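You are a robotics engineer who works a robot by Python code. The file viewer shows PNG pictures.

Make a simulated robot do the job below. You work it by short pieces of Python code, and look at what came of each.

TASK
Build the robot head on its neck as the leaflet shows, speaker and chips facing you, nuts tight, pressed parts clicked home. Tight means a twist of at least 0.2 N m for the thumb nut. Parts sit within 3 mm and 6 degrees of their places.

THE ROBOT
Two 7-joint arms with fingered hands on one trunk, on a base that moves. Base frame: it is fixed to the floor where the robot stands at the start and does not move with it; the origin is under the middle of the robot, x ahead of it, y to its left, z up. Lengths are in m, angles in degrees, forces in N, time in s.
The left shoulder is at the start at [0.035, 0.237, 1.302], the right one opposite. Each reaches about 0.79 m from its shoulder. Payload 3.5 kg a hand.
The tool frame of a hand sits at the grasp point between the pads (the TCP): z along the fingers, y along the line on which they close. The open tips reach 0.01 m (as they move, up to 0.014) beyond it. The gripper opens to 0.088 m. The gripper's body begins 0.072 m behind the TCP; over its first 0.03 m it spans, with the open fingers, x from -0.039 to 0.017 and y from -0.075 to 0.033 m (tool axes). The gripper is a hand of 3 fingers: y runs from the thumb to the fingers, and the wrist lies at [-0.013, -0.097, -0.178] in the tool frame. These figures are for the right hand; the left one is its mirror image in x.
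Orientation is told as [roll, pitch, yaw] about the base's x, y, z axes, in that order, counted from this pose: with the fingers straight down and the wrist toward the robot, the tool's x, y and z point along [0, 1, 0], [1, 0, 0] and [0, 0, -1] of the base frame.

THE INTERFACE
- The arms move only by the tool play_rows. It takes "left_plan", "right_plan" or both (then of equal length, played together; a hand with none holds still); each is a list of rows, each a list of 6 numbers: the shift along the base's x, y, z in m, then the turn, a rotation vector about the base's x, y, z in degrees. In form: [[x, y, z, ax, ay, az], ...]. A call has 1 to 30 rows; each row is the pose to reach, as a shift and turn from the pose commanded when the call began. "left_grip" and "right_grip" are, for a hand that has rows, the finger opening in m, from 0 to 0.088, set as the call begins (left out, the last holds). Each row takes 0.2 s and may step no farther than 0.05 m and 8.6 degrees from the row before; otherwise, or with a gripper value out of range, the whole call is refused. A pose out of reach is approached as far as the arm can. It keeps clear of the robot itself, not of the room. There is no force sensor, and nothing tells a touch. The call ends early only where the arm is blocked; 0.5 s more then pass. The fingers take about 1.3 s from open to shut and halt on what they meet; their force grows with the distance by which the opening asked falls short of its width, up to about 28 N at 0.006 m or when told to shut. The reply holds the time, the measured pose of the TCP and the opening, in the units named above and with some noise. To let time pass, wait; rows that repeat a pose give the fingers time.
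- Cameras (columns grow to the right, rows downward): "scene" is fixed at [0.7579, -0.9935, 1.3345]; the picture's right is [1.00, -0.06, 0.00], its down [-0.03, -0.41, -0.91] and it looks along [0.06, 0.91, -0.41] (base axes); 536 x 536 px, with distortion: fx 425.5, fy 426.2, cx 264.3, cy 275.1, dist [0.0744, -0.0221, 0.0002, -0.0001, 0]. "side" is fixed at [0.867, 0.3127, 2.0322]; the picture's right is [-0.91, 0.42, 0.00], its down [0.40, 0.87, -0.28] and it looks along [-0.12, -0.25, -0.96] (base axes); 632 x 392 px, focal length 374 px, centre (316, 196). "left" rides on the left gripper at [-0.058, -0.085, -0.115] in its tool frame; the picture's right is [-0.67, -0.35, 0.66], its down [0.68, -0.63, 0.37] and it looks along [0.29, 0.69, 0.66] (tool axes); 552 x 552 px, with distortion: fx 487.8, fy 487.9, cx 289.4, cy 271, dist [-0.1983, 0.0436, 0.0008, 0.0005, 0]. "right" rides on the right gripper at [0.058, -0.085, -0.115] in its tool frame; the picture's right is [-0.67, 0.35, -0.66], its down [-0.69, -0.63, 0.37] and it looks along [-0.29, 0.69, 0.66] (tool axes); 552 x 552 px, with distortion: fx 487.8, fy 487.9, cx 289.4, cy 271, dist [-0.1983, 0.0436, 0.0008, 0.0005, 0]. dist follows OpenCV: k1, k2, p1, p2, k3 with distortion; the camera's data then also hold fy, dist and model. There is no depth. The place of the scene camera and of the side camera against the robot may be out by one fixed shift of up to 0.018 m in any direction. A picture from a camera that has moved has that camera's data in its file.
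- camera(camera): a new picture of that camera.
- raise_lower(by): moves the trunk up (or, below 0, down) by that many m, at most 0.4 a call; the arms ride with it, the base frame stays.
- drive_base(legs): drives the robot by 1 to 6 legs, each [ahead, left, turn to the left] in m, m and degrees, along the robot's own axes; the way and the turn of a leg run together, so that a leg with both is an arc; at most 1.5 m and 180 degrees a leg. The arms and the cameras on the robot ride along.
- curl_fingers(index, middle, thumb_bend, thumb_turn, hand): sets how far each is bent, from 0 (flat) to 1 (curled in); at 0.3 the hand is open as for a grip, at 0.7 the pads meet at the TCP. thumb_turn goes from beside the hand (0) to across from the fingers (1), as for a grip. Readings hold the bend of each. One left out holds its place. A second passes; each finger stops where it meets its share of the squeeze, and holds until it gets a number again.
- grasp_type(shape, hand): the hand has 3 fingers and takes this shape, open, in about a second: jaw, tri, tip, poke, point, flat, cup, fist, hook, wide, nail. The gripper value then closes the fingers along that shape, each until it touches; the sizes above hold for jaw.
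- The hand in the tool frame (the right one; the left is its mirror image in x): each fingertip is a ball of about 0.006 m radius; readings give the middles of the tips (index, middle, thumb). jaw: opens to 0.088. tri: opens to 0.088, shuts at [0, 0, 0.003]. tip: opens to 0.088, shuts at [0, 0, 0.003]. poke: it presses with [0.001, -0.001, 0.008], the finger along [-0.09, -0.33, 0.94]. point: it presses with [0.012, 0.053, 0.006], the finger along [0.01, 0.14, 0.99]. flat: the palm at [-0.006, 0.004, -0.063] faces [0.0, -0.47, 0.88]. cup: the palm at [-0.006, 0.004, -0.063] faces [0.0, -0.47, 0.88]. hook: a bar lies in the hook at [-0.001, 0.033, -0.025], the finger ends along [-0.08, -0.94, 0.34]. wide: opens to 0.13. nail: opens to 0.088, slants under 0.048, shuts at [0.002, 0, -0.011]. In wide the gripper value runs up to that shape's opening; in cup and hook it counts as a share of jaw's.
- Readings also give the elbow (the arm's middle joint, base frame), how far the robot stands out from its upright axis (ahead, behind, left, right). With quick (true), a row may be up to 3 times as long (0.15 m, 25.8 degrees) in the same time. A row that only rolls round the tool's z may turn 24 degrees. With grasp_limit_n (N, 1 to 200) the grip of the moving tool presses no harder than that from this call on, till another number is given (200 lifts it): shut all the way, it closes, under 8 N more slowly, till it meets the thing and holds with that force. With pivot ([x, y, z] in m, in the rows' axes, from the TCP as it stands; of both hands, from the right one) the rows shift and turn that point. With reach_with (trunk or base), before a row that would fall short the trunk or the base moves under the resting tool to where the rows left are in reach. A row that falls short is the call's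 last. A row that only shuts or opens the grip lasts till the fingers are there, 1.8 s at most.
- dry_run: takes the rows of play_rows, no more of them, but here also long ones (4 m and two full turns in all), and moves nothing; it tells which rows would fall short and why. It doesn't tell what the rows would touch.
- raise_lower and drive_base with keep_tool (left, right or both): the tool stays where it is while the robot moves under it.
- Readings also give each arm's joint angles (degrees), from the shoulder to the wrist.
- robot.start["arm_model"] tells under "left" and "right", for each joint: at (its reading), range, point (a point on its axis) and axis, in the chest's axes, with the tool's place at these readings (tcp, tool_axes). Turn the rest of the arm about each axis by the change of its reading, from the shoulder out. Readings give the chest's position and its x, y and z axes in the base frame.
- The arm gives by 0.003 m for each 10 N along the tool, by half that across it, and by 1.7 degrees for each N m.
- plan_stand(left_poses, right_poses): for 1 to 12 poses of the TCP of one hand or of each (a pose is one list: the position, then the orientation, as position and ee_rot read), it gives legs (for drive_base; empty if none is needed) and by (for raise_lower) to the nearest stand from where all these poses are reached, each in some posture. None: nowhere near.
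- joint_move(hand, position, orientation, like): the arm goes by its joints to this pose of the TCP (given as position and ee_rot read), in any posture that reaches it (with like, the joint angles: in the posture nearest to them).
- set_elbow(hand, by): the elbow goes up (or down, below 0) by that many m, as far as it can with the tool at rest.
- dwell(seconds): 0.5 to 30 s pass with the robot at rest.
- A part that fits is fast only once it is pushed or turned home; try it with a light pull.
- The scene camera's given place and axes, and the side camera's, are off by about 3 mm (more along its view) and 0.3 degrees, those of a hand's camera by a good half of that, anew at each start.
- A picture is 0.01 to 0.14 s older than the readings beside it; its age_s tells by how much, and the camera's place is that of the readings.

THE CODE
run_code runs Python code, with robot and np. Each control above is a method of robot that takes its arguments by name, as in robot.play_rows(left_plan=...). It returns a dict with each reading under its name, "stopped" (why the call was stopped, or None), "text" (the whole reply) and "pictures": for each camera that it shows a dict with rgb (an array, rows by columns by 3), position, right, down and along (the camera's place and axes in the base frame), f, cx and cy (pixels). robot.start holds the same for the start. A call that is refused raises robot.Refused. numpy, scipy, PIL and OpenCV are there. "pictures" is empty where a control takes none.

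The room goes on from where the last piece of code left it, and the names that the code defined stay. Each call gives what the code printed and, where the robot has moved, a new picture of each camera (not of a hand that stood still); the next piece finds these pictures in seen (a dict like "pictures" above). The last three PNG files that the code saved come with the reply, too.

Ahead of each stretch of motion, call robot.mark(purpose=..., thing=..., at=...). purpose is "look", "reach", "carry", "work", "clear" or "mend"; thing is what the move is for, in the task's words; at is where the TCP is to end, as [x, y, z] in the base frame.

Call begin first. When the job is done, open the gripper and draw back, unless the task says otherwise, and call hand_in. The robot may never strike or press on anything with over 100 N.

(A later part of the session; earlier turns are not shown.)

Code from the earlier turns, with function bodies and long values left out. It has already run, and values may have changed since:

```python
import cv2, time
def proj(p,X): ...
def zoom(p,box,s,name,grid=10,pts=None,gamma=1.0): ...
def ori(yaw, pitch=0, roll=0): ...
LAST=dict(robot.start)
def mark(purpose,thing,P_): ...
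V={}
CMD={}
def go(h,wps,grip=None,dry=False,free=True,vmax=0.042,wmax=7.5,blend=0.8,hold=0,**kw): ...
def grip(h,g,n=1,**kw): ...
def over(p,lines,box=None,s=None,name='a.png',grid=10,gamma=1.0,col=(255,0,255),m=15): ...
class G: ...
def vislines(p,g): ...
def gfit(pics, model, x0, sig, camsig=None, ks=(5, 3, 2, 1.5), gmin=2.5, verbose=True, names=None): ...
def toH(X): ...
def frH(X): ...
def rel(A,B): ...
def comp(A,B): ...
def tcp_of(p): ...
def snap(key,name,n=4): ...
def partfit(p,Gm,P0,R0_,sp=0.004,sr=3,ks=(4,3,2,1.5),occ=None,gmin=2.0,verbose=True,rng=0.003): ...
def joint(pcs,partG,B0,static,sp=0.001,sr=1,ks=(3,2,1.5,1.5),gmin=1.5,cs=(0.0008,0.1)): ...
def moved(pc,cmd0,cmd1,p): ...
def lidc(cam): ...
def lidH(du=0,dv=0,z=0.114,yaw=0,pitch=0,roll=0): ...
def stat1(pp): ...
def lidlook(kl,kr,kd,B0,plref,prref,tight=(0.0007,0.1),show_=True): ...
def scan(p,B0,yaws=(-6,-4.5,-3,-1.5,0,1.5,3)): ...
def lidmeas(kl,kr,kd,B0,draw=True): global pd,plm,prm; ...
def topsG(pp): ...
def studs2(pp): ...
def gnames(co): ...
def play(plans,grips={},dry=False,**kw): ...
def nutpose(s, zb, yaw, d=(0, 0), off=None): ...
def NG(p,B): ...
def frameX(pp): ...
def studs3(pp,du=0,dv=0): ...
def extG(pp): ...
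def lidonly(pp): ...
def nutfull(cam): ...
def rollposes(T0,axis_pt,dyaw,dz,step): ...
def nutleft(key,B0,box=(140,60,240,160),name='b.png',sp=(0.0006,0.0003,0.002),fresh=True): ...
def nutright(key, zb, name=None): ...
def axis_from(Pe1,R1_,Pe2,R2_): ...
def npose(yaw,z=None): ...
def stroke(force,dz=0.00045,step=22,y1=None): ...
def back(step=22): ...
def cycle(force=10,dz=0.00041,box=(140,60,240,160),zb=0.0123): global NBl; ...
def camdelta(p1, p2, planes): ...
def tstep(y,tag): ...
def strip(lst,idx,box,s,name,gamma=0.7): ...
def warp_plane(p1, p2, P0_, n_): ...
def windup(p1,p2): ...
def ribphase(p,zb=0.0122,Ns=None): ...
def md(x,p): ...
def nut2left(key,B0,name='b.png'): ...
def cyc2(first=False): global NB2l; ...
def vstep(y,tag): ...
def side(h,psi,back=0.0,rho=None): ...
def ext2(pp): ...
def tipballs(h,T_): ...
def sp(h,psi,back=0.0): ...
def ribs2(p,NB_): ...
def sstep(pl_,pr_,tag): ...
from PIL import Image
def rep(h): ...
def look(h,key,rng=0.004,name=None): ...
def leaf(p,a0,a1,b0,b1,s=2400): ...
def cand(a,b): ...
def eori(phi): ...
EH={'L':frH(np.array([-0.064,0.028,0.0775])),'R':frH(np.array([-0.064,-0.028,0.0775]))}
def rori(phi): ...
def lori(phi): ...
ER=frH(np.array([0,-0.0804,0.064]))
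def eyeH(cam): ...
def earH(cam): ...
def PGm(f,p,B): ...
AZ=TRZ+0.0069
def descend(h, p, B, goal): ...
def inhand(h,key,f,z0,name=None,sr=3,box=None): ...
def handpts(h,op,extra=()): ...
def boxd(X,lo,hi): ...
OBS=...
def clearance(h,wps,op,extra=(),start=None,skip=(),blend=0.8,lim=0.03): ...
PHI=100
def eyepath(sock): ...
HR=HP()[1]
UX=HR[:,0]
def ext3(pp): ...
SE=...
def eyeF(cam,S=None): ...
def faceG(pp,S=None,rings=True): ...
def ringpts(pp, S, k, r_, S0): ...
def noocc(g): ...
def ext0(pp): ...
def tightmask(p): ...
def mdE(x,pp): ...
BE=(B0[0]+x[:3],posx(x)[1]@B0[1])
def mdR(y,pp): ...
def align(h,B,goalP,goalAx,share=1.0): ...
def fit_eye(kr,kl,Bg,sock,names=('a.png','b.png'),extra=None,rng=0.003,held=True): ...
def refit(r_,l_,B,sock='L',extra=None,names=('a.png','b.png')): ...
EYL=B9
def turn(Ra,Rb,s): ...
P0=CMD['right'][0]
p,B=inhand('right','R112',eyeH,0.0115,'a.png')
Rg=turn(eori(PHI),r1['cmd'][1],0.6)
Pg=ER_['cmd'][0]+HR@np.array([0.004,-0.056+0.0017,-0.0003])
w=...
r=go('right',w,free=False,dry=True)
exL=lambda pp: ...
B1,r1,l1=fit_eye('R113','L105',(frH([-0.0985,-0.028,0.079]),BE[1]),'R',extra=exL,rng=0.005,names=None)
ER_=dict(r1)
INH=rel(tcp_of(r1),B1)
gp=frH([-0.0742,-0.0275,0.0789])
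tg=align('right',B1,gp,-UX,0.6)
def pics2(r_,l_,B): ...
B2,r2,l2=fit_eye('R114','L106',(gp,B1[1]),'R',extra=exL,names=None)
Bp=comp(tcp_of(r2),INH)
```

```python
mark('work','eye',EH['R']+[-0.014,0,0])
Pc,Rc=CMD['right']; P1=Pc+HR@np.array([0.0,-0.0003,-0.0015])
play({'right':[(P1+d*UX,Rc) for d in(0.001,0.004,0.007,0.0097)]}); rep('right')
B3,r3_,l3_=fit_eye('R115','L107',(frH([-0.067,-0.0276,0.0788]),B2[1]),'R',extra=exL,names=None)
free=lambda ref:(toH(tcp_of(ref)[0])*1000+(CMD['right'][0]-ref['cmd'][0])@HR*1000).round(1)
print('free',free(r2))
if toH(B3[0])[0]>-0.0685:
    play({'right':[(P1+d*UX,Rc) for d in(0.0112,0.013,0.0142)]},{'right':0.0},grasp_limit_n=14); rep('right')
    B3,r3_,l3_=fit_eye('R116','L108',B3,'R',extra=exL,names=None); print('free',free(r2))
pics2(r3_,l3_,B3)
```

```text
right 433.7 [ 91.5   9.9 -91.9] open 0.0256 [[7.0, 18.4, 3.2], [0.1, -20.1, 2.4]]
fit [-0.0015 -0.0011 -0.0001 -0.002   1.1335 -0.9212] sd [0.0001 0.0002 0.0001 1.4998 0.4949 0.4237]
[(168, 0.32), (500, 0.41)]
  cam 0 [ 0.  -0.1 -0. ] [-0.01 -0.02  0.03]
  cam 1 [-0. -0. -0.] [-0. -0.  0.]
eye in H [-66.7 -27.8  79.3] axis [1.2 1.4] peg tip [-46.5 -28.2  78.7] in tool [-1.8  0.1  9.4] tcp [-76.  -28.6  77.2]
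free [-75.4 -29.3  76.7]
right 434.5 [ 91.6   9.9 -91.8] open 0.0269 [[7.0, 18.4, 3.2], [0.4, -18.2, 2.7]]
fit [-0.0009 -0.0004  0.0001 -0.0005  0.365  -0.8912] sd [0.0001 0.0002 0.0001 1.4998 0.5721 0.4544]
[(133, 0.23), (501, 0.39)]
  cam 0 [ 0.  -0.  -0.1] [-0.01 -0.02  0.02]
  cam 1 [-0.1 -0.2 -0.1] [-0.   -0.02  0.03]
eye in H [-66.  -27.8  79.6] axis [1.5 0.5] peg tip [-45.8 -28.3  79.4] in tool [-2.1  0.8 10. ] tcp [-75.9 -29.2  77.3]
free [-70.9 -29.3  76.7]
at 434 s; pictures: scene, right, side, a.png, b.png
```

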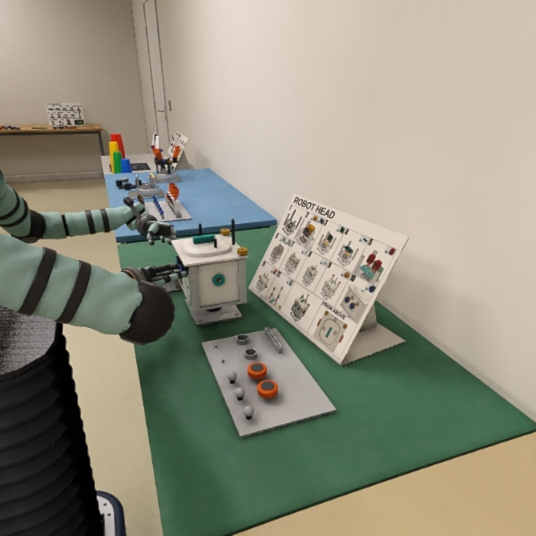

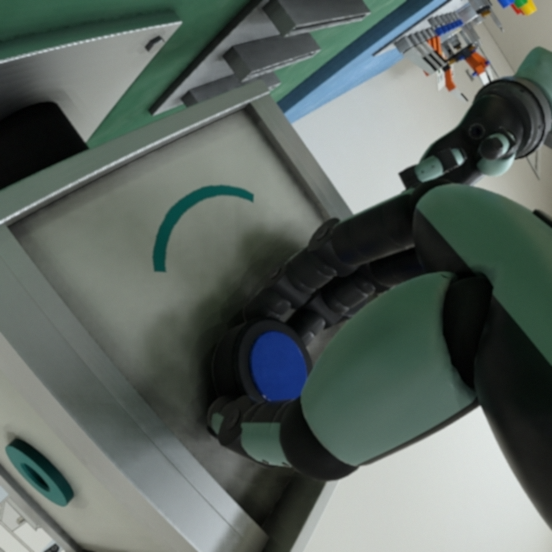

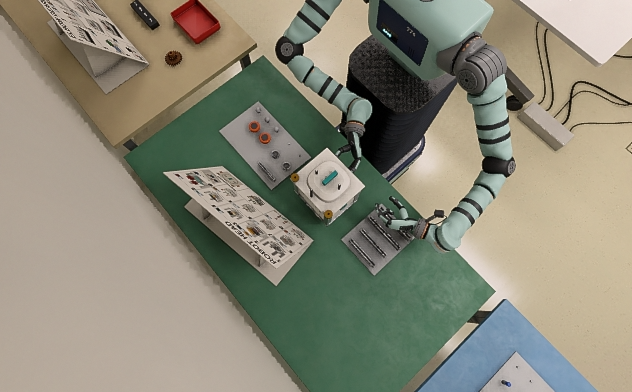

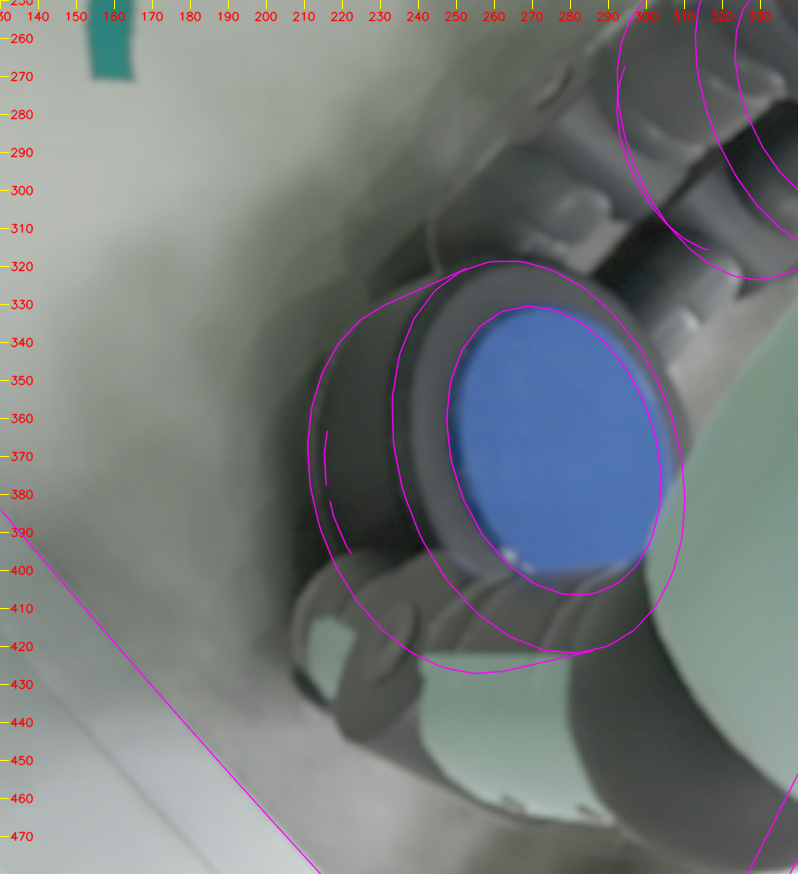

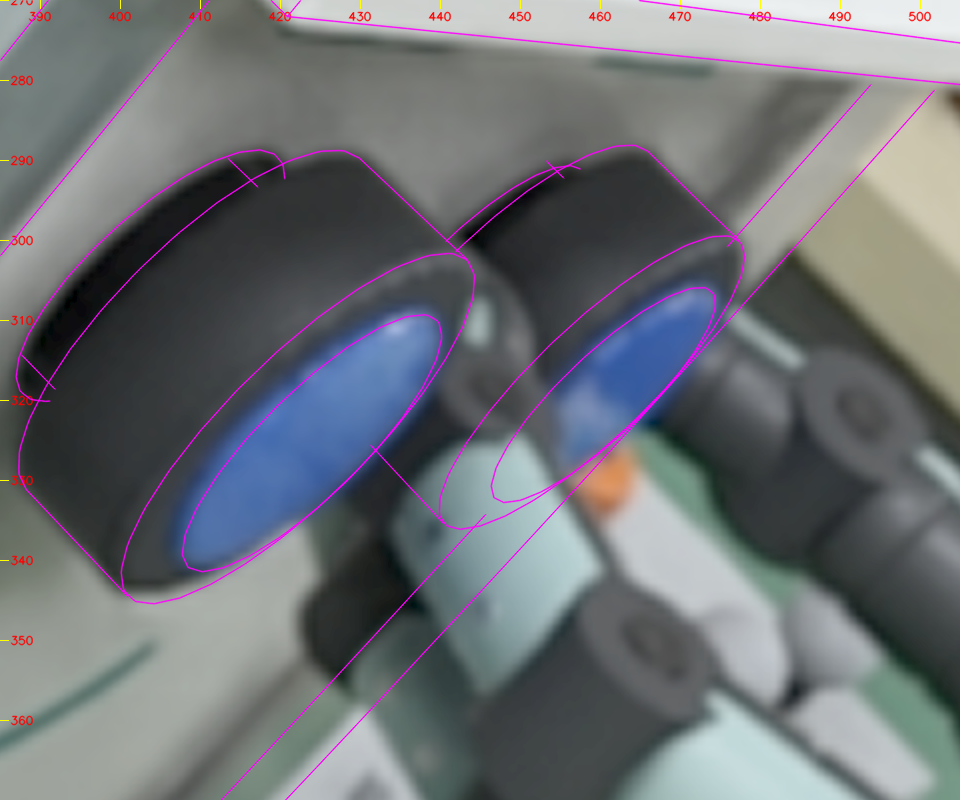

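```python
Pc,Rc=CMD['right']
play({'right':[(Pc-d*UX,Rc) for d in(0.003,0.006,0.008)]},{'right':0.0},grasp_limit_n=9); rep('right')
B4,r4_,l4_=fit_eye('R117','L109',(frH([-0.068,-0.0276,0.0788]),B2[1]),'R',extra=exL,names=None); print('free',free(r2)); pics2(r4_,l4_,B4)
```

```text
right 435.5 [ 91.5  10.  -91.9] open 0.0268 [[8.5, 17.7, 2.2], [1.4, -19.6, 1.9]]
fit [-0.0018 -0.0015 -0.0004  0.0054  1.8152 -1.3043] sd [0.0001 0.0001 0.0001 1.4995 0.4802 0.3791]
[(163, 0.32), (514, 0.42)]
  cam 0 [ 0.1 -0.1 -0. ] [-0.01 -0.01  0.03]
  cam 1 [-0.  0.  0.] [-0.  0. -0.]
eye in H [-67.4 -27.9  78.1] axis [1.7 2.3] peg tip [-47.2 -28.5  77.3] in tool [-1.4 -0.2  9. ] tcp [-76.3 -28.3  76.4]
free [-78.9 -29.3  76.7]
at 435 s; pictures: scene, side, a.png, b.png
```

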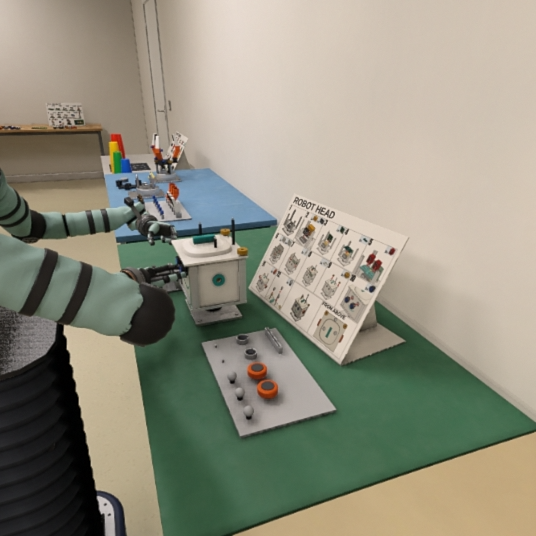

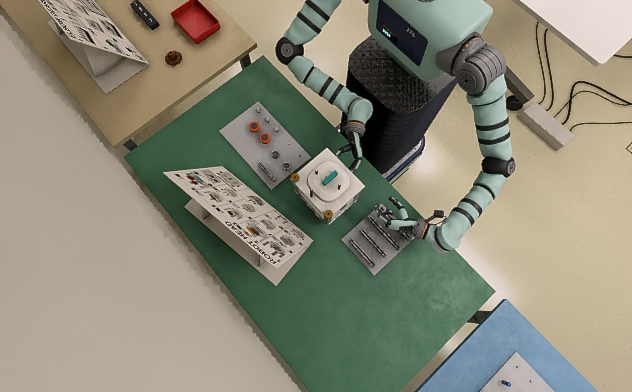

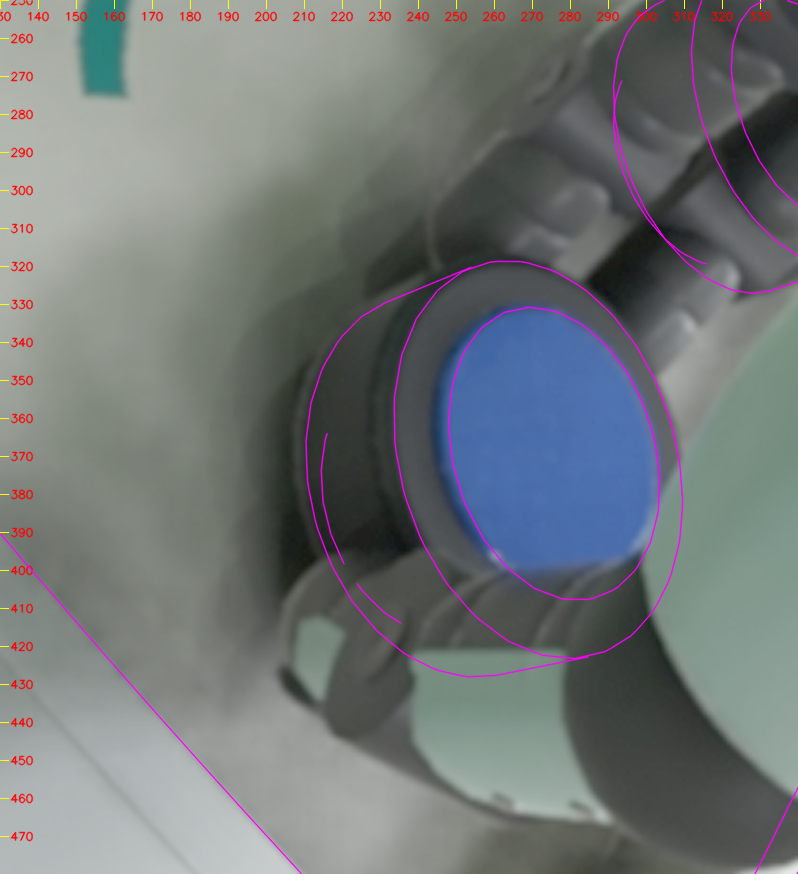

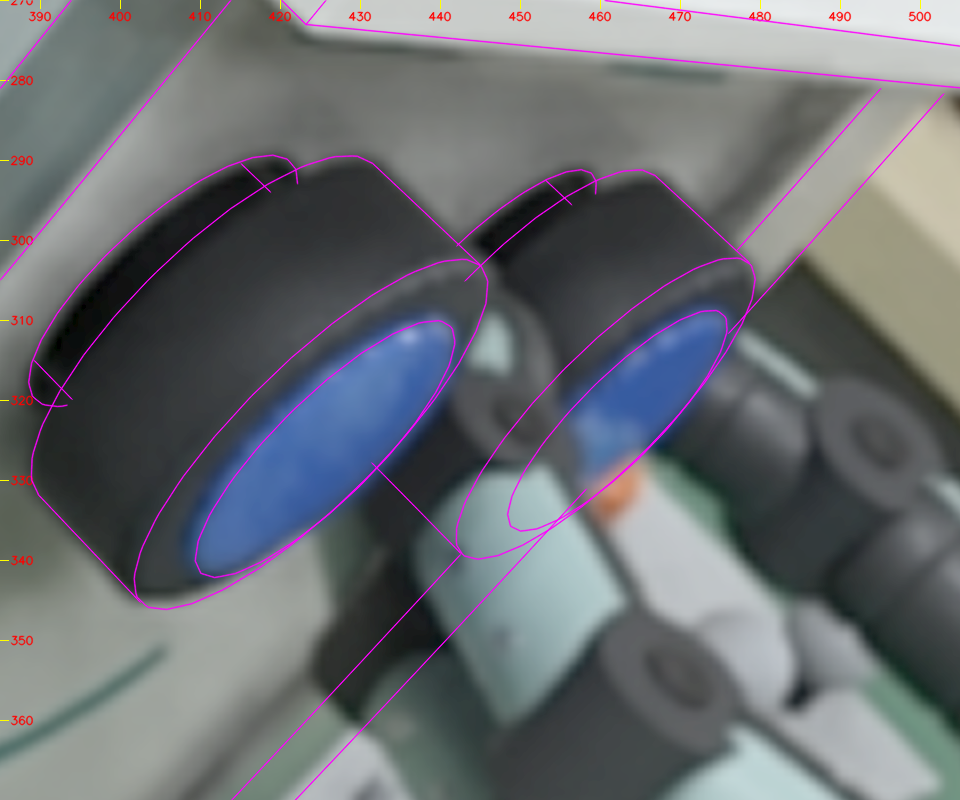

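```python
mark('clear','eye',EH['R']+[-0.045,0,0])
Pc,Rc=CMD['right']
play({'right':[(Pc+0.0015*UX,Rc),(Pc+0.0015*UX,Rc),(Pc+0.0015*UX,Rc),(Pc-0.006*UX,Rc),(Pc-0.018*UX,Rc),(Pc-0.028*UX,Rc)]},{'right':0.038}); rep('right')
B9,r9_,l9_=fit_eye('R118','L110',(frH([-0.0675,-0.0278,0.0785]),BE[1]),'R',held=False,extra=exL,names=None); pics2(r9_,l9_,B9); EYR=B9
```

```text
right 437.1 [ 91.4   9.9 -91.7] open 0.0378 [[7.4, 24.9, 2.2], [0.4, -25.0, 2.2]]
fit [0.0001 0.0002 0.0001 0.0598 0.5019 1.511 ] sd [0.0001 0.0001 0.0001 1.4989 0.2968 0.2647]
[(187, 0.31), (554, 0.37)]
  cam 0 [ 0.2 -0.  -0.1] [-0.05 -0.07  0.03]
  cam 1 [-0.  -0.1 -0.1] [-0.01 -0.02  0.02]
eye in H [-67.4 -27.6  78.6] axis [-0.4  2.5] peg tip [-47.2 -27.4  77.7] in tool [-0.6  0.8 39.2] tcp [-106.5  -29.7   76.9]
at 437 s; pictures: scene, right, side, a.png, b.png
```

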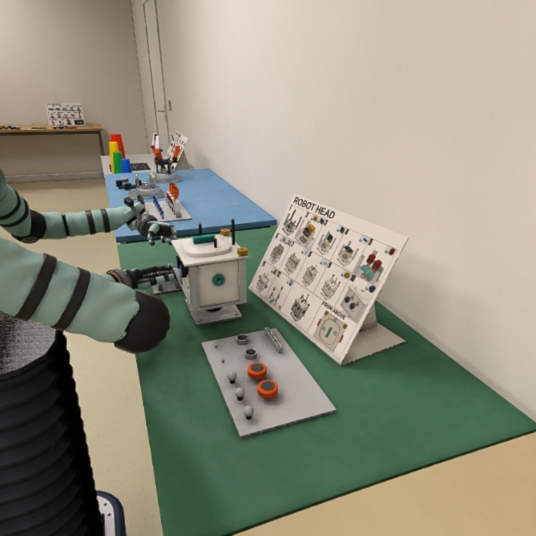

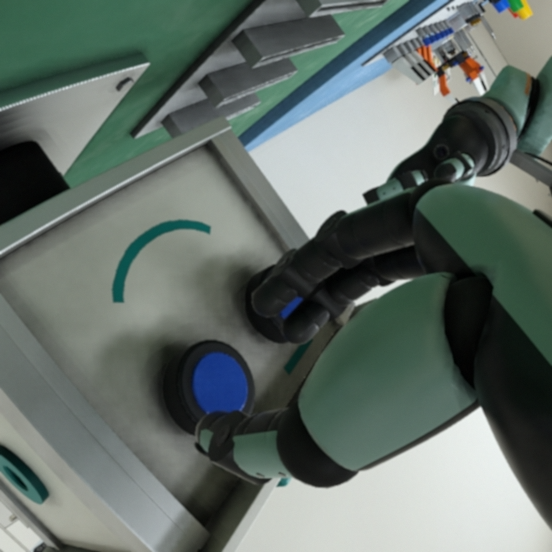

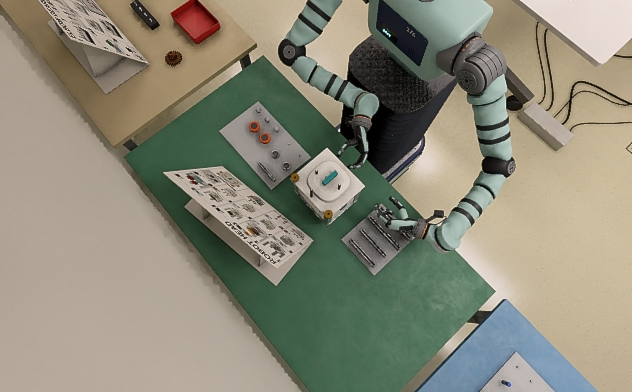

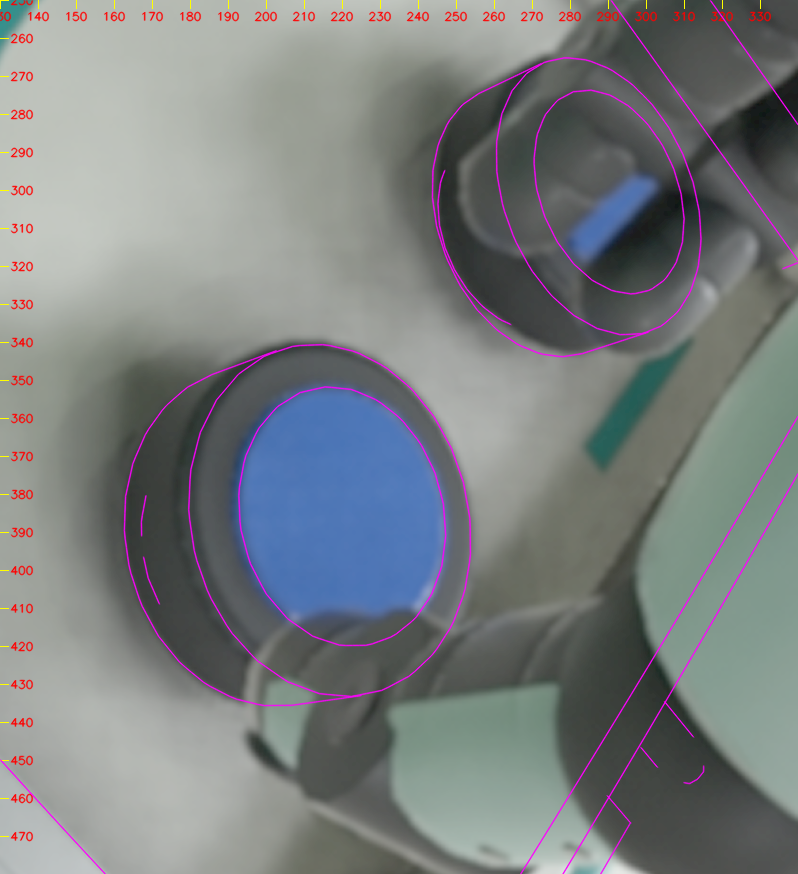

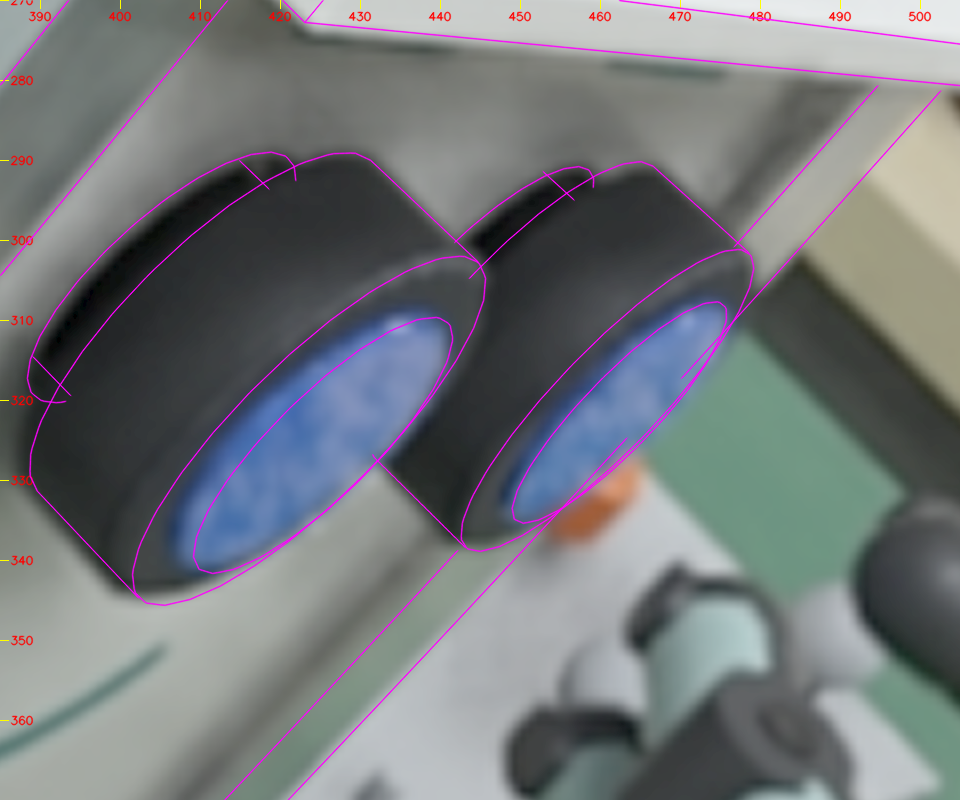

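```python
exR=lambda pp:PGm(eyeF,pp,EYR)
for nm_,(rr_,ll_) in (('now',(r9_,l9_)),('pull',(r4_,l4_)),('push',(r3_,l3_)),('before',(r2,l2))):
    Bq,_=joint([ll_],lambda pp,B:PGm(eyeF,pp,B),EYL,lambda pp:ext0(pp)+faceG(pp),sp=(0.0015,0.0006,0.0015),sr=3,ks=(4,3,2,1.5,1.5))
    print(nm_,'left eye',(toH(Bq[0])*1000).round(1),'axis',np.degrees(HR.T@Bq[1][:,2])[1:].round(1))
    if nm_=='now': BqN=Bq
Bq,_=joint([r9_,l9_],lambda pp,B:PGm(eyeF,pp,B),BqN,lambda pp:ext0(pp)+faceG(pp)+exR(pp),sp=0.0015,sr=3,ks=(4,3,2,1.5,1.5)); print('stereo',(toH(Bq[0])*1000).round(1),np.degrees(HR.T@Bq[1][:,2])[1:].round(1))
ims=[zoom(q,(380,280,490,355),5,None,gamma=0.5) for q in(l2,l3_,l4_,l9_)]
Image.fromarray(np.vstack([np.hstack(ims[:2]),np.hstack(ims[2:])])).save('a.png')
```

```text
fit [ 0.0005  0.0003  0.0001 -0.1278 -0.6113 -2.9671] sd [0.0002 0.0005 0.0002 2.9981 0.3381 0.3262]
[(505, 0.4)]
  cam 0 [-0.1 -0.5 -0.3] [-0.02 -0.06  0.06]
now left eye [-67.3  28.3  78.6] axis [2.6 1.5]
fit [ 0.0003 -0.      0.0003 -0.0411 -0.3215 -0.7176] sd [0.0002 0.0005 0.0002 2.9982 0.3705 0.5167]
[(479, 0.43)]
  cam 0 [ 0.  -0.2 -0.1] [-0.   -0.03  0.02]
pull left eye [-67.5  27.9  78.8] axis [0.3 1.8]
fit [ 0.0003 -0.      0.0003 -0.0435 -0.5671 -0.9114] sd [0.0002 0.0005 0.0002 2.9984 0.3689 0.4939]
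[(467, 0.38)]
  cam 0 [ 0.1 -0.1 -0.1] [-0.01 -0.01  0.  ]
push left eye [-67.5  27.9  78.8] axis [0.5 1.6]
fit [ 0.0003  0.0001  0.0004 -0.029  -0.7711 -0.6953] sd [0.0002 0.0005 0.0002 2.9984 0.3202 0.3461]
[(488, 0.39)]
  cam 0 [-0.1 -0.5 -0.3] [-0.01 -0.05  0.06]
before left eye [-67.6  28.   78.9] axis [0.3 1.4]
fit [-0.0003  0.0005 -0.0002 -0.008   0.4301  0.1492] sd [0.0001 0.0001 0.0001 2.9963 0.3283 0.3188]
[(201, 0.34), (565, 0.38)]
  cam 0 [ 0.1 -0.1 -0.1] [-0.02 -0.04  0.02]
  cam 1 [ 0.  -0.  -0.1] [-0.01 -0.01 -0.  ]
stereo [-67.5  28.7  78.5] [2.4 2. ]
at 437 s; pictures: a.png
```

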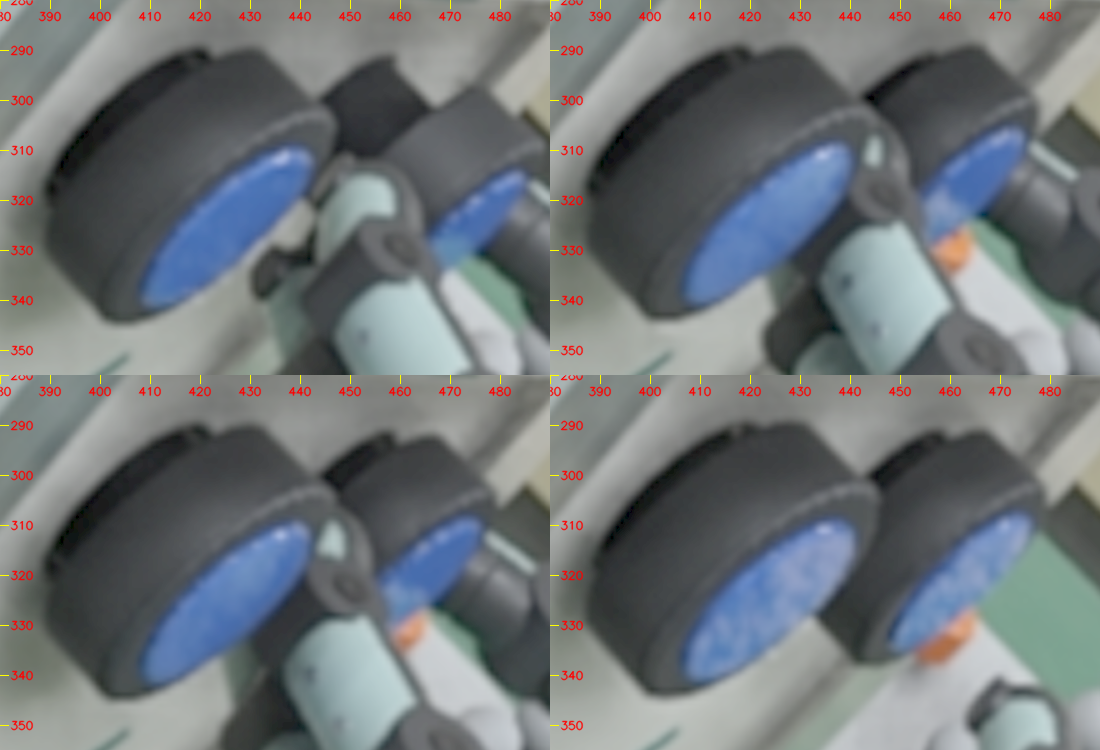

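```python
EYL=Bq
OBS['eyeR']=((0.575,-0.235,0.899),(0.59,-0.2,0.933))
A2=np.array([0.6709,-0.5578,AZ+0.0107+0.001]); YE=10
w=[(np.array([0.54,-0.31,0.912]),turn(ori(YE),CMD['right'][1],0.85)),(np.array([0.60,-0.45,0.885]),turn(ori(YE),CMD['right'][1],0.42)),(A2+[0,0,0.05],ori(YE)),(A2+[0,0,0.025],ori(YE),0.025)]
clearance('right',w,0.051)
mark('reach','ear',A2)
r=go('right',w,grip=0.051,free=False,dry=True); assert 'every row' in r['text'],r['text']
go('right',w,grip=0.051,free=False)
p=snap('R119','right',6); T_=tcp_of(p)
B=partfit(p,earH,T_[0]+T_[1]@np.array([0,0,0.036]),np.eye(3),sp=0.004,sr=0.01,rng=0.006); print(B[0],(rel(tcp_of(p),B)[0]*1000).round(1))
over(p,vislines(p,PGm(earH,p,B)),name='a.png',gamma=0.6,m=40)
```

```text
right clearance {'head': (0.026, 2, 0.0), 'eyeL': (0.018, 1, 0.0), 'eyeR': (0.017, 0, 0.02), 'bulbs': (0.014, 2, 0.99), 'ears': (0.017, 2, 0.99)}
every row is in reach
right fingertips at the last pose, as now bent (base frame): [[0.822, -0.327, 0.825], [0.828, -0.341, 0.825], [0.78, -0.356, 0.826]]
right 19 rows; at [ 0.6714 -0.5582  0.8292] ypr [10.1  0.3  0. ] err mm [ 0.5 -0.4  1.1] open 0.0504 t 441.2
fit [ 0.0004 -0.0001 -0.0009  0.0002  0.0004 -0.    ] sd [0.0002 0.0001 0.0003 0.01   0.01   0.01  ]
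[(54, 0.35)]
[ 0.6726 -0.5571  0.7918] [ 0.3  1.3 36.5]
at 441 s; pictures: scene, right, side, a.png
```

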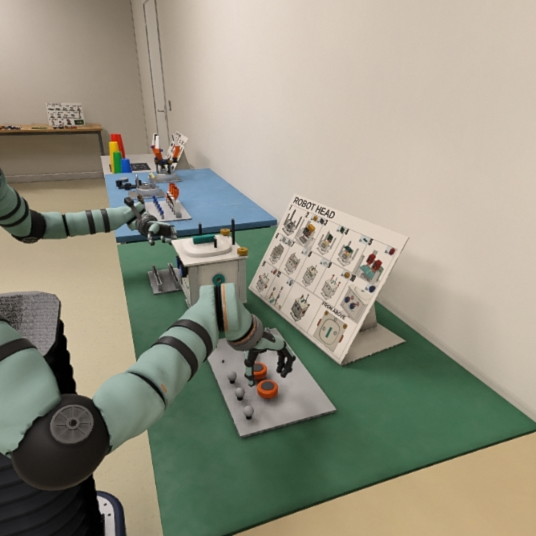

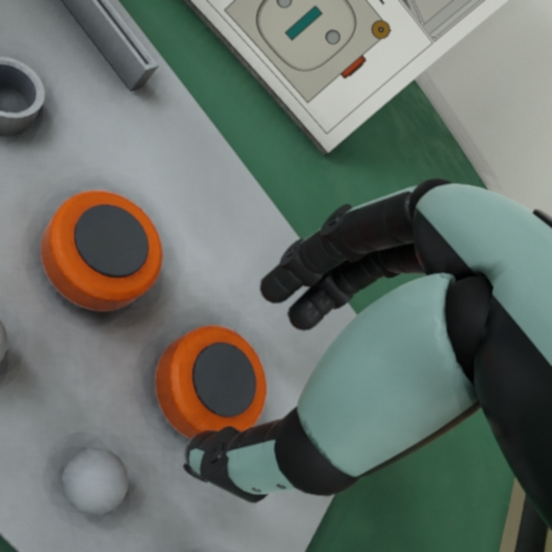

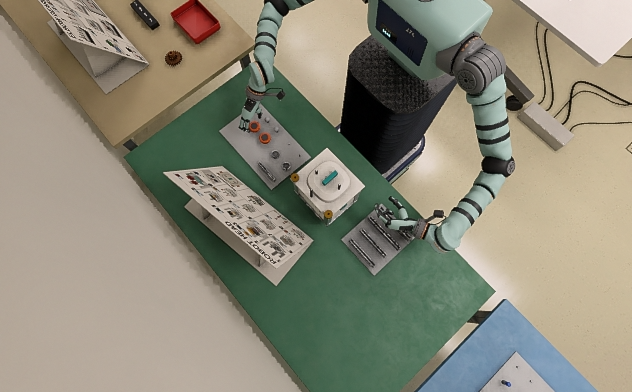

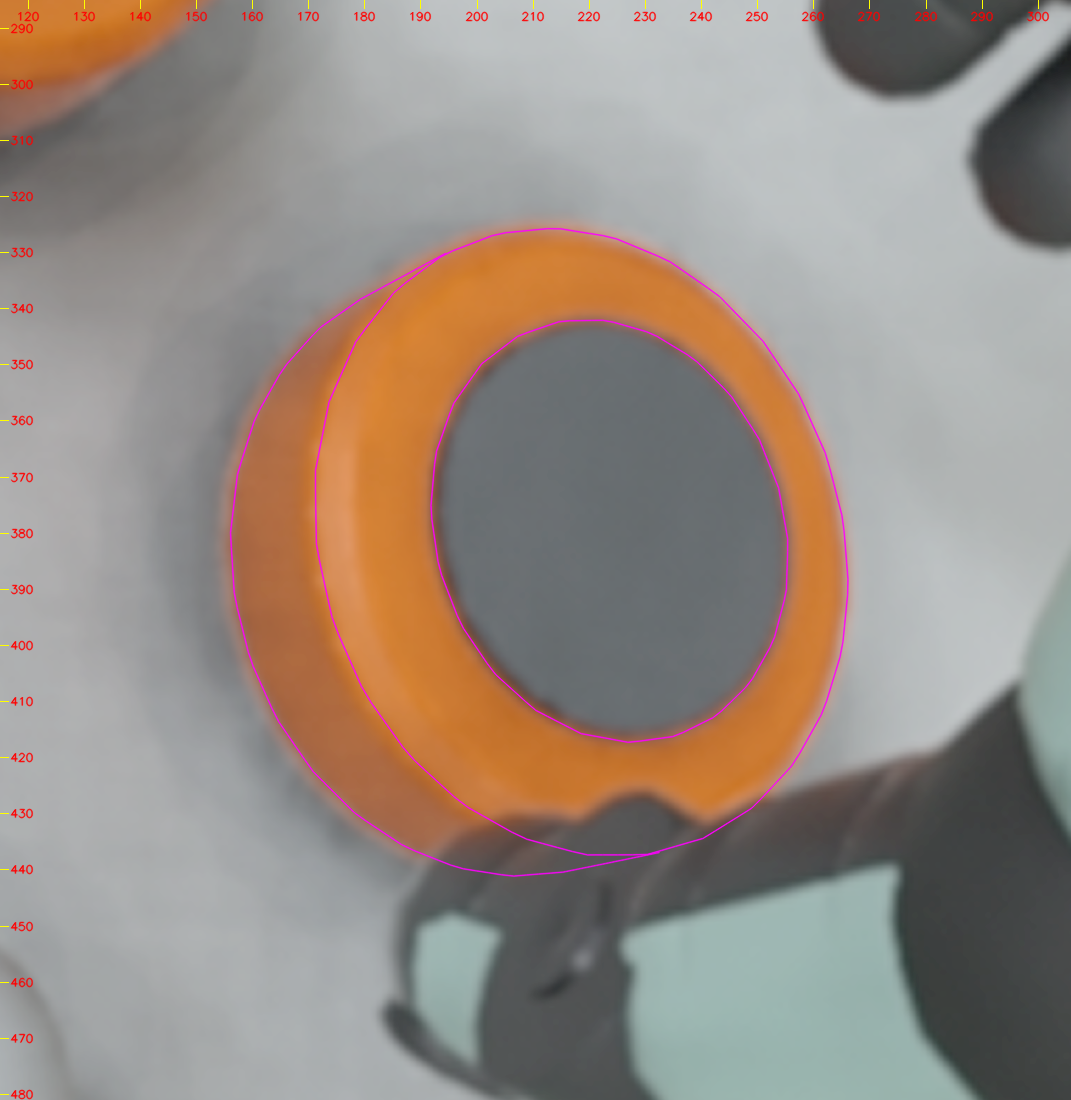

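```python
pA=p; BA=B
tg=descend('right',p,B,(-0.0002,0.0005,0.0103)); print(tg-CMD['right'][0])
go('right',[(tg,ori(YE),0.018)],free=False)
pB,BB=inhand('right','R120',earH,0.0103,sr=0.01)
grip('right',0.0,grasp_limit_n=7)
p,B=inhand('right','R121',earH,0.0103)
assert 0.030<LAST['right_opening']<0.038
mark('carry','ear',ER+[0,-0.011,0])
P0=CMD['right'][0]
go('right',[(P0+[0,0,0.012],ori(YE),0.008),(P0+[0,0,0.03],ori(YE),0.02)],grip=0.0,free=False,grasp_limit_n=10)
p,B=inhand('right','R122',earH,0.0103,'a.png'); print(LAST['right_fingertips'])
```

```text
[ 0.0006  0.0006 -0.0262]
right 3 rows; at [ 0.6721 -0.5572  0.8027] ypr [10.2  0.2 -0.1] err mm [ 0.6 -0.1  0.8] open 0.0504 t 442.2
R120 part in tool mm [0.6 0.8 8.6] axis tilt [-0. -0.] open 0.0504
right open 0.0334 at [ 0.6723 -0.5573  0.8027] ypr [10.2  0.2 -0.1] tips [[0.0067, 0.0231, 0.0039], [-0.008, 0.0231, 0.0027], [0.001, -0.0238, 0.0033]] t 443.7
R121 part in tool mm [0.8 0.  8.7] axis tilt [-0.3 -0.3] open 0.0334
right 4 rows; at [ 0.6714 -0.5588  0.832 ] ypr [10.1  0.2 -0.1] err mm [-0.1 -1.6  0.1] open 0.0329 t 445.0
R122 part in tool mm [ 0.6  0.4 10.4] axis tilt [-0.5  1.7] open 0.0329
[[0.0078, 0.0219, 0.0032], [-0.008, 0.0231, 0.0027], [0.0009, -0.0229, 0.002]]
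at 445 s; pictures: scene, right, side, a.png
```

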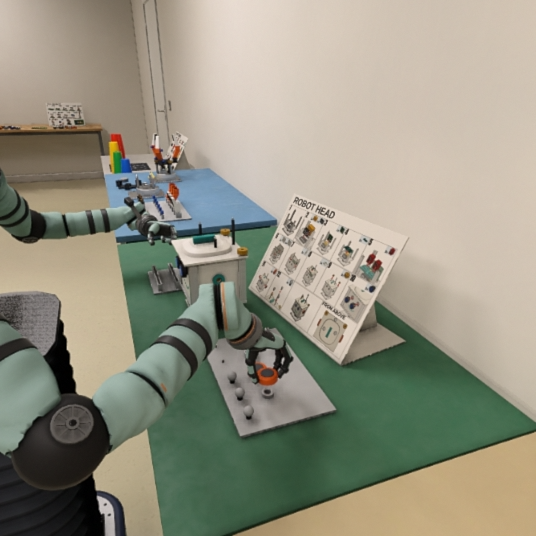

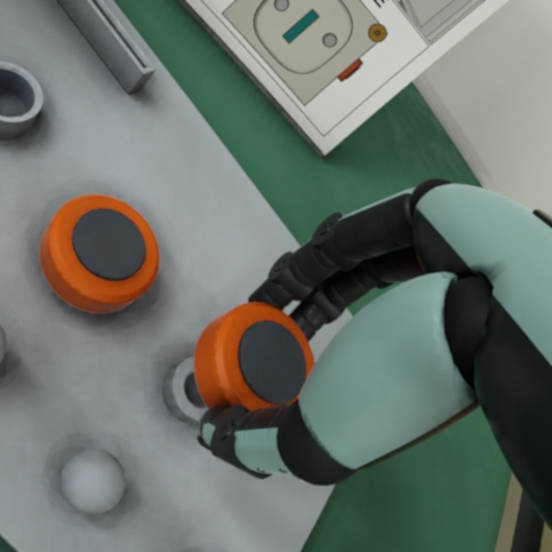

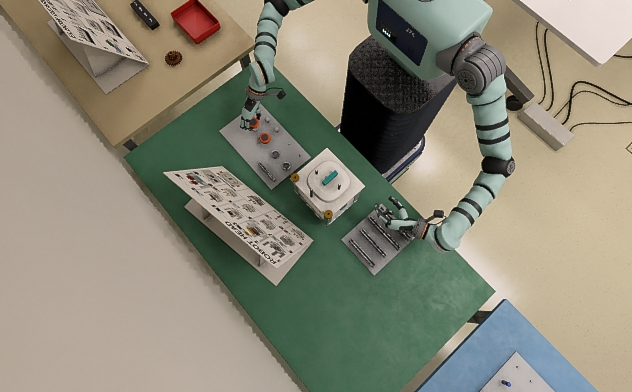

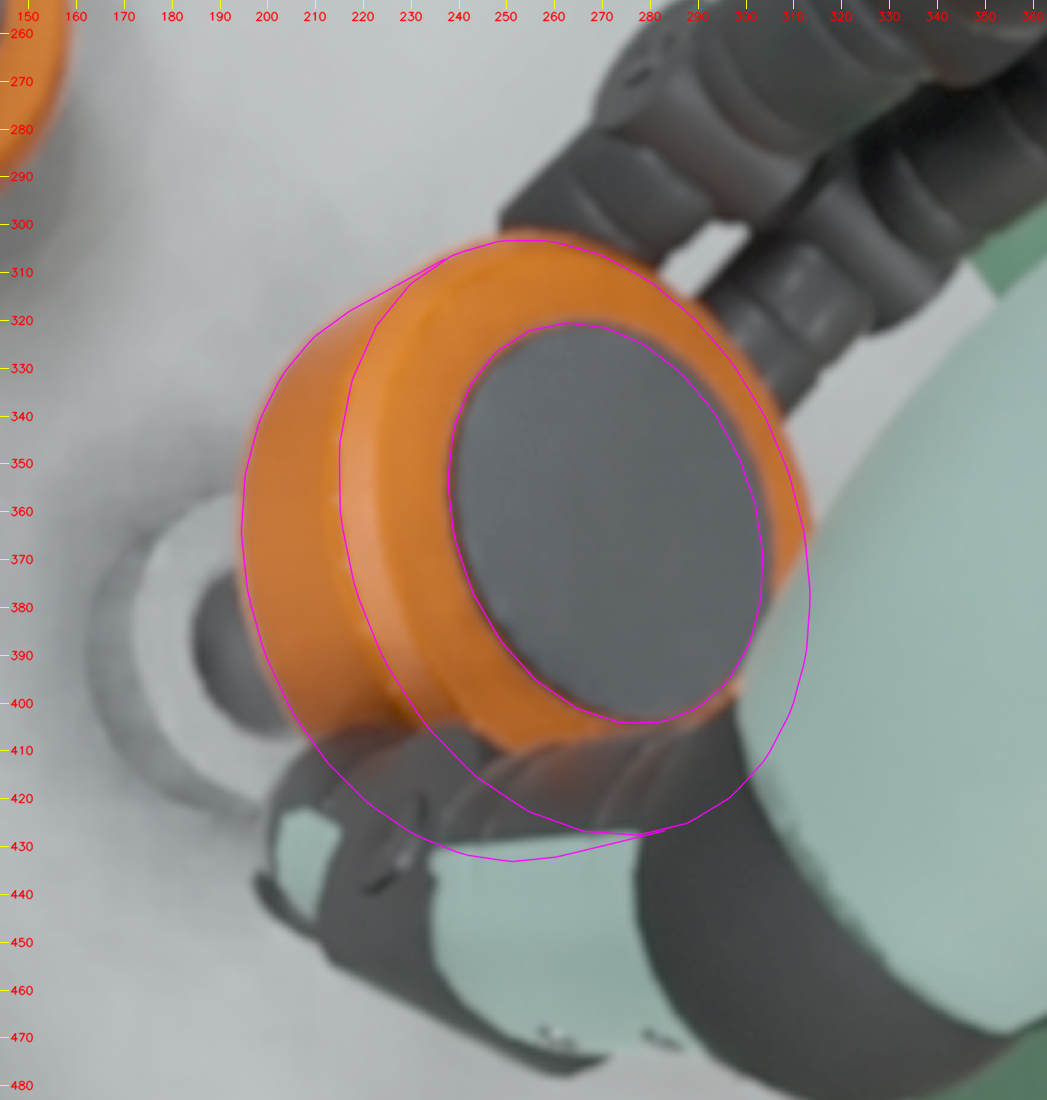

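```python
SA=dict(r=0.0199,h=0.0135,f=0.0025,dr=0.0131,dz=0.0145,dt=0.001)
def earS(cam,S=None):
    S=S or SA; g=G(); a0=np.arctan2(cam[1],cam[0]); D=np.hypot(cam[0],cam[1]); half=np.arccos(min(S['r']/D,1)); f=S['f']; ends=[]
    for z,t in((S['h']-f,np.linspace(a0+half,a0+2*np.pi-half,26)),(f,np.linspace(a0-half,a0+half,22))):
        e=np.c_[np.cos(t),np.sin(t),0*t]; c=e*(S['r']-f)+[0,0,z]; n=np.cross(np.c_[-np.sin(t),np.cos(t),0*t],c-cam); n/=np.linalg.norm(n,axis=1,keepdims=True); n*=np.sign((n*e).sum(1))[:,None]
        g.poly(c+f*n); ends.append(c+f*n)
    g.line(ends[0][0],ends[1][-1],n=4); g.line(ends[0][-1],ends[1][0],n=4)
    for z,t in((S['dz'],np.linspace(a0+half,a0+2*np.pi-half,20)),(S['dz']-S['dt'],np.linspace(a0-half,a0+half,18))): g.poly(np.c_[S['dr']*np.cos(t),S['dr']*np.sin(t),0*t+z])
    k=0.6*S['r']; g.occ([-k,-k,0.003],[k,k,S['h']-0.002])
    for a,b in((0.8,0.35),(0.35,0.8)): g.occ([-a*S['r'],-b*S['r'],0.003],[a*S['r'],b*S['r'],S['h']-0.002])
    return g
def earmask(p):
    # fingers in front of the ear: thumb by polygon, everything that is not near the orange or grey is left to the edge search
    m=np.zeros((552,552),np.uint8); th=proj(p,(p['tcp'][0]+p['tcp'][1]@p['tips'][2])[None])[0] if False else proj(p,(tcp_of(p)[0]+tcp_of(p)[1]@p['tips'][2])[None])[0]
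    if p['name']=='right':
        x,y=th; pl_=[(x-30,y+25),(x-27,y-18),(x-10,y-28),(x+20,y-28),(292,y-32),(298,355),(345,305),(405,268),(405,185),(435,172),(552,200),(552,552),(510,552),(470,430),(345,505),(300,505),(x+20,y+60)]
    else:
        x,y=th; pl_=[(x+30,y+25),(x+27,y-18),(x+10,y-28),(x-20,y-28),(274,y-34),(266,350),(220,298),(168,262),(168,180),(135,168),(0,195),(0,552),(15,552),(95,405),(230,495),(270,495),(x-20,y+60)]
    cv2.fillPoly(m,[np.array(pl_,np.int32)],1); return m>0
p1=dict(V['R119']); p2=moved(p1,p1['cmd'],V['R120']['cmd'],V['R120']); p1['hm']=earmask(p1); p2['hm']=earmask(p2)
na=list(SA)
def mdA(x,pp):
    S=dict(zip(na,x[5:])); g=G()
    for c in(x[0:2],x[2:4]):
        P_=np.r_[c,x[4]]; g=g+earS(pp['position']-P_,S).tf(P_,np.eye(3))
    return g
x0=np.r_[BA[0][:2],BA[0][:2]+[-0.0003,0.06],BA[0][2],[SA[k] for k in na]]
x,(c1,c2)=gfit([p1,p2],mdA,x0,[0.002]*5+[0.0005,0.001,0.001,0.0005,0.001,0.0003],camsig=[(0,0),(0.0004,0.05)],ks=(5,4,3,2,1.5,1.5),gmin=2,names=['u2','v2','u1','v1','z']+na)
SA.update(dict(zip(na,x[5:]))); print('ear in tool at the grasp',(rel(tcp_of(c2),(np.r_[x[:2],x[4]],np.eye(3)))[0]*1000).round(1))
def ear_inhand(key,o0=(0.0005,0.0003,0.0098),name=None,p=None,sp=0.0012):
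    p=dict(V[key]) if p is None else p; p['hm']=earmask(p); T_=tcp_of(p)
    B=partfit(p,earS,T_[0]+T_[1]@np.array(o0),T_[1]@np.diag([1,-1,-1]),sp=sp,sr=1.5,rng=0.002,ks=(4,3,2,1.5,1.5),verbose=False); o=rel(T_,B)
    print(key,'ear in tool',(o[0]*1000).round(1),'tilt',np.degrees(o[1][:2,2]).round(1))
    if name: over(p,vislines(p,PGm(earS,p,B)),name=name,gamma=0.6,m=30)
    return o
for k in('R120','R121'): ear_inhand(k)
INA=ear_inhand('R122',name='a.png')
over(c2,vislines(c2,mdA(x,c2)),name='b.png',gamma=0.6)
```

```text
u2=0.6720(0.0007)  v2=-0.5568(0.0003)  u1=0.6718(0.0007)  v1=-0.4971(0.0001)  z=0.7928(0.0012)  r=0.0197(0.0002)  h=0.0129(0.0005)  f=0.0021(0.0004)  dr=0.0128(0.0001)  dz=0.0147(0.0003)  dt=0.0009(0.0001)
[(159, 0.1), (141, 0.15)]
  cam 1 [-0.9 -0.5 -0.6] [-0.04  0.05 -0.  ]
ear in tool at the grasp [0.5 1.1 8.7]
R120 ear in tool [0.6 1.5 9.1] tilt [-0.7 -0.9]
R121 ear in tool [0.8 0.4 9. ] tilt [-0.4 -0.6]
R122 ear in tool [0.9 0.2 8.9] tilt [ 0.2 -0.2]
at 445 s; pictures: a.png, b.png
```

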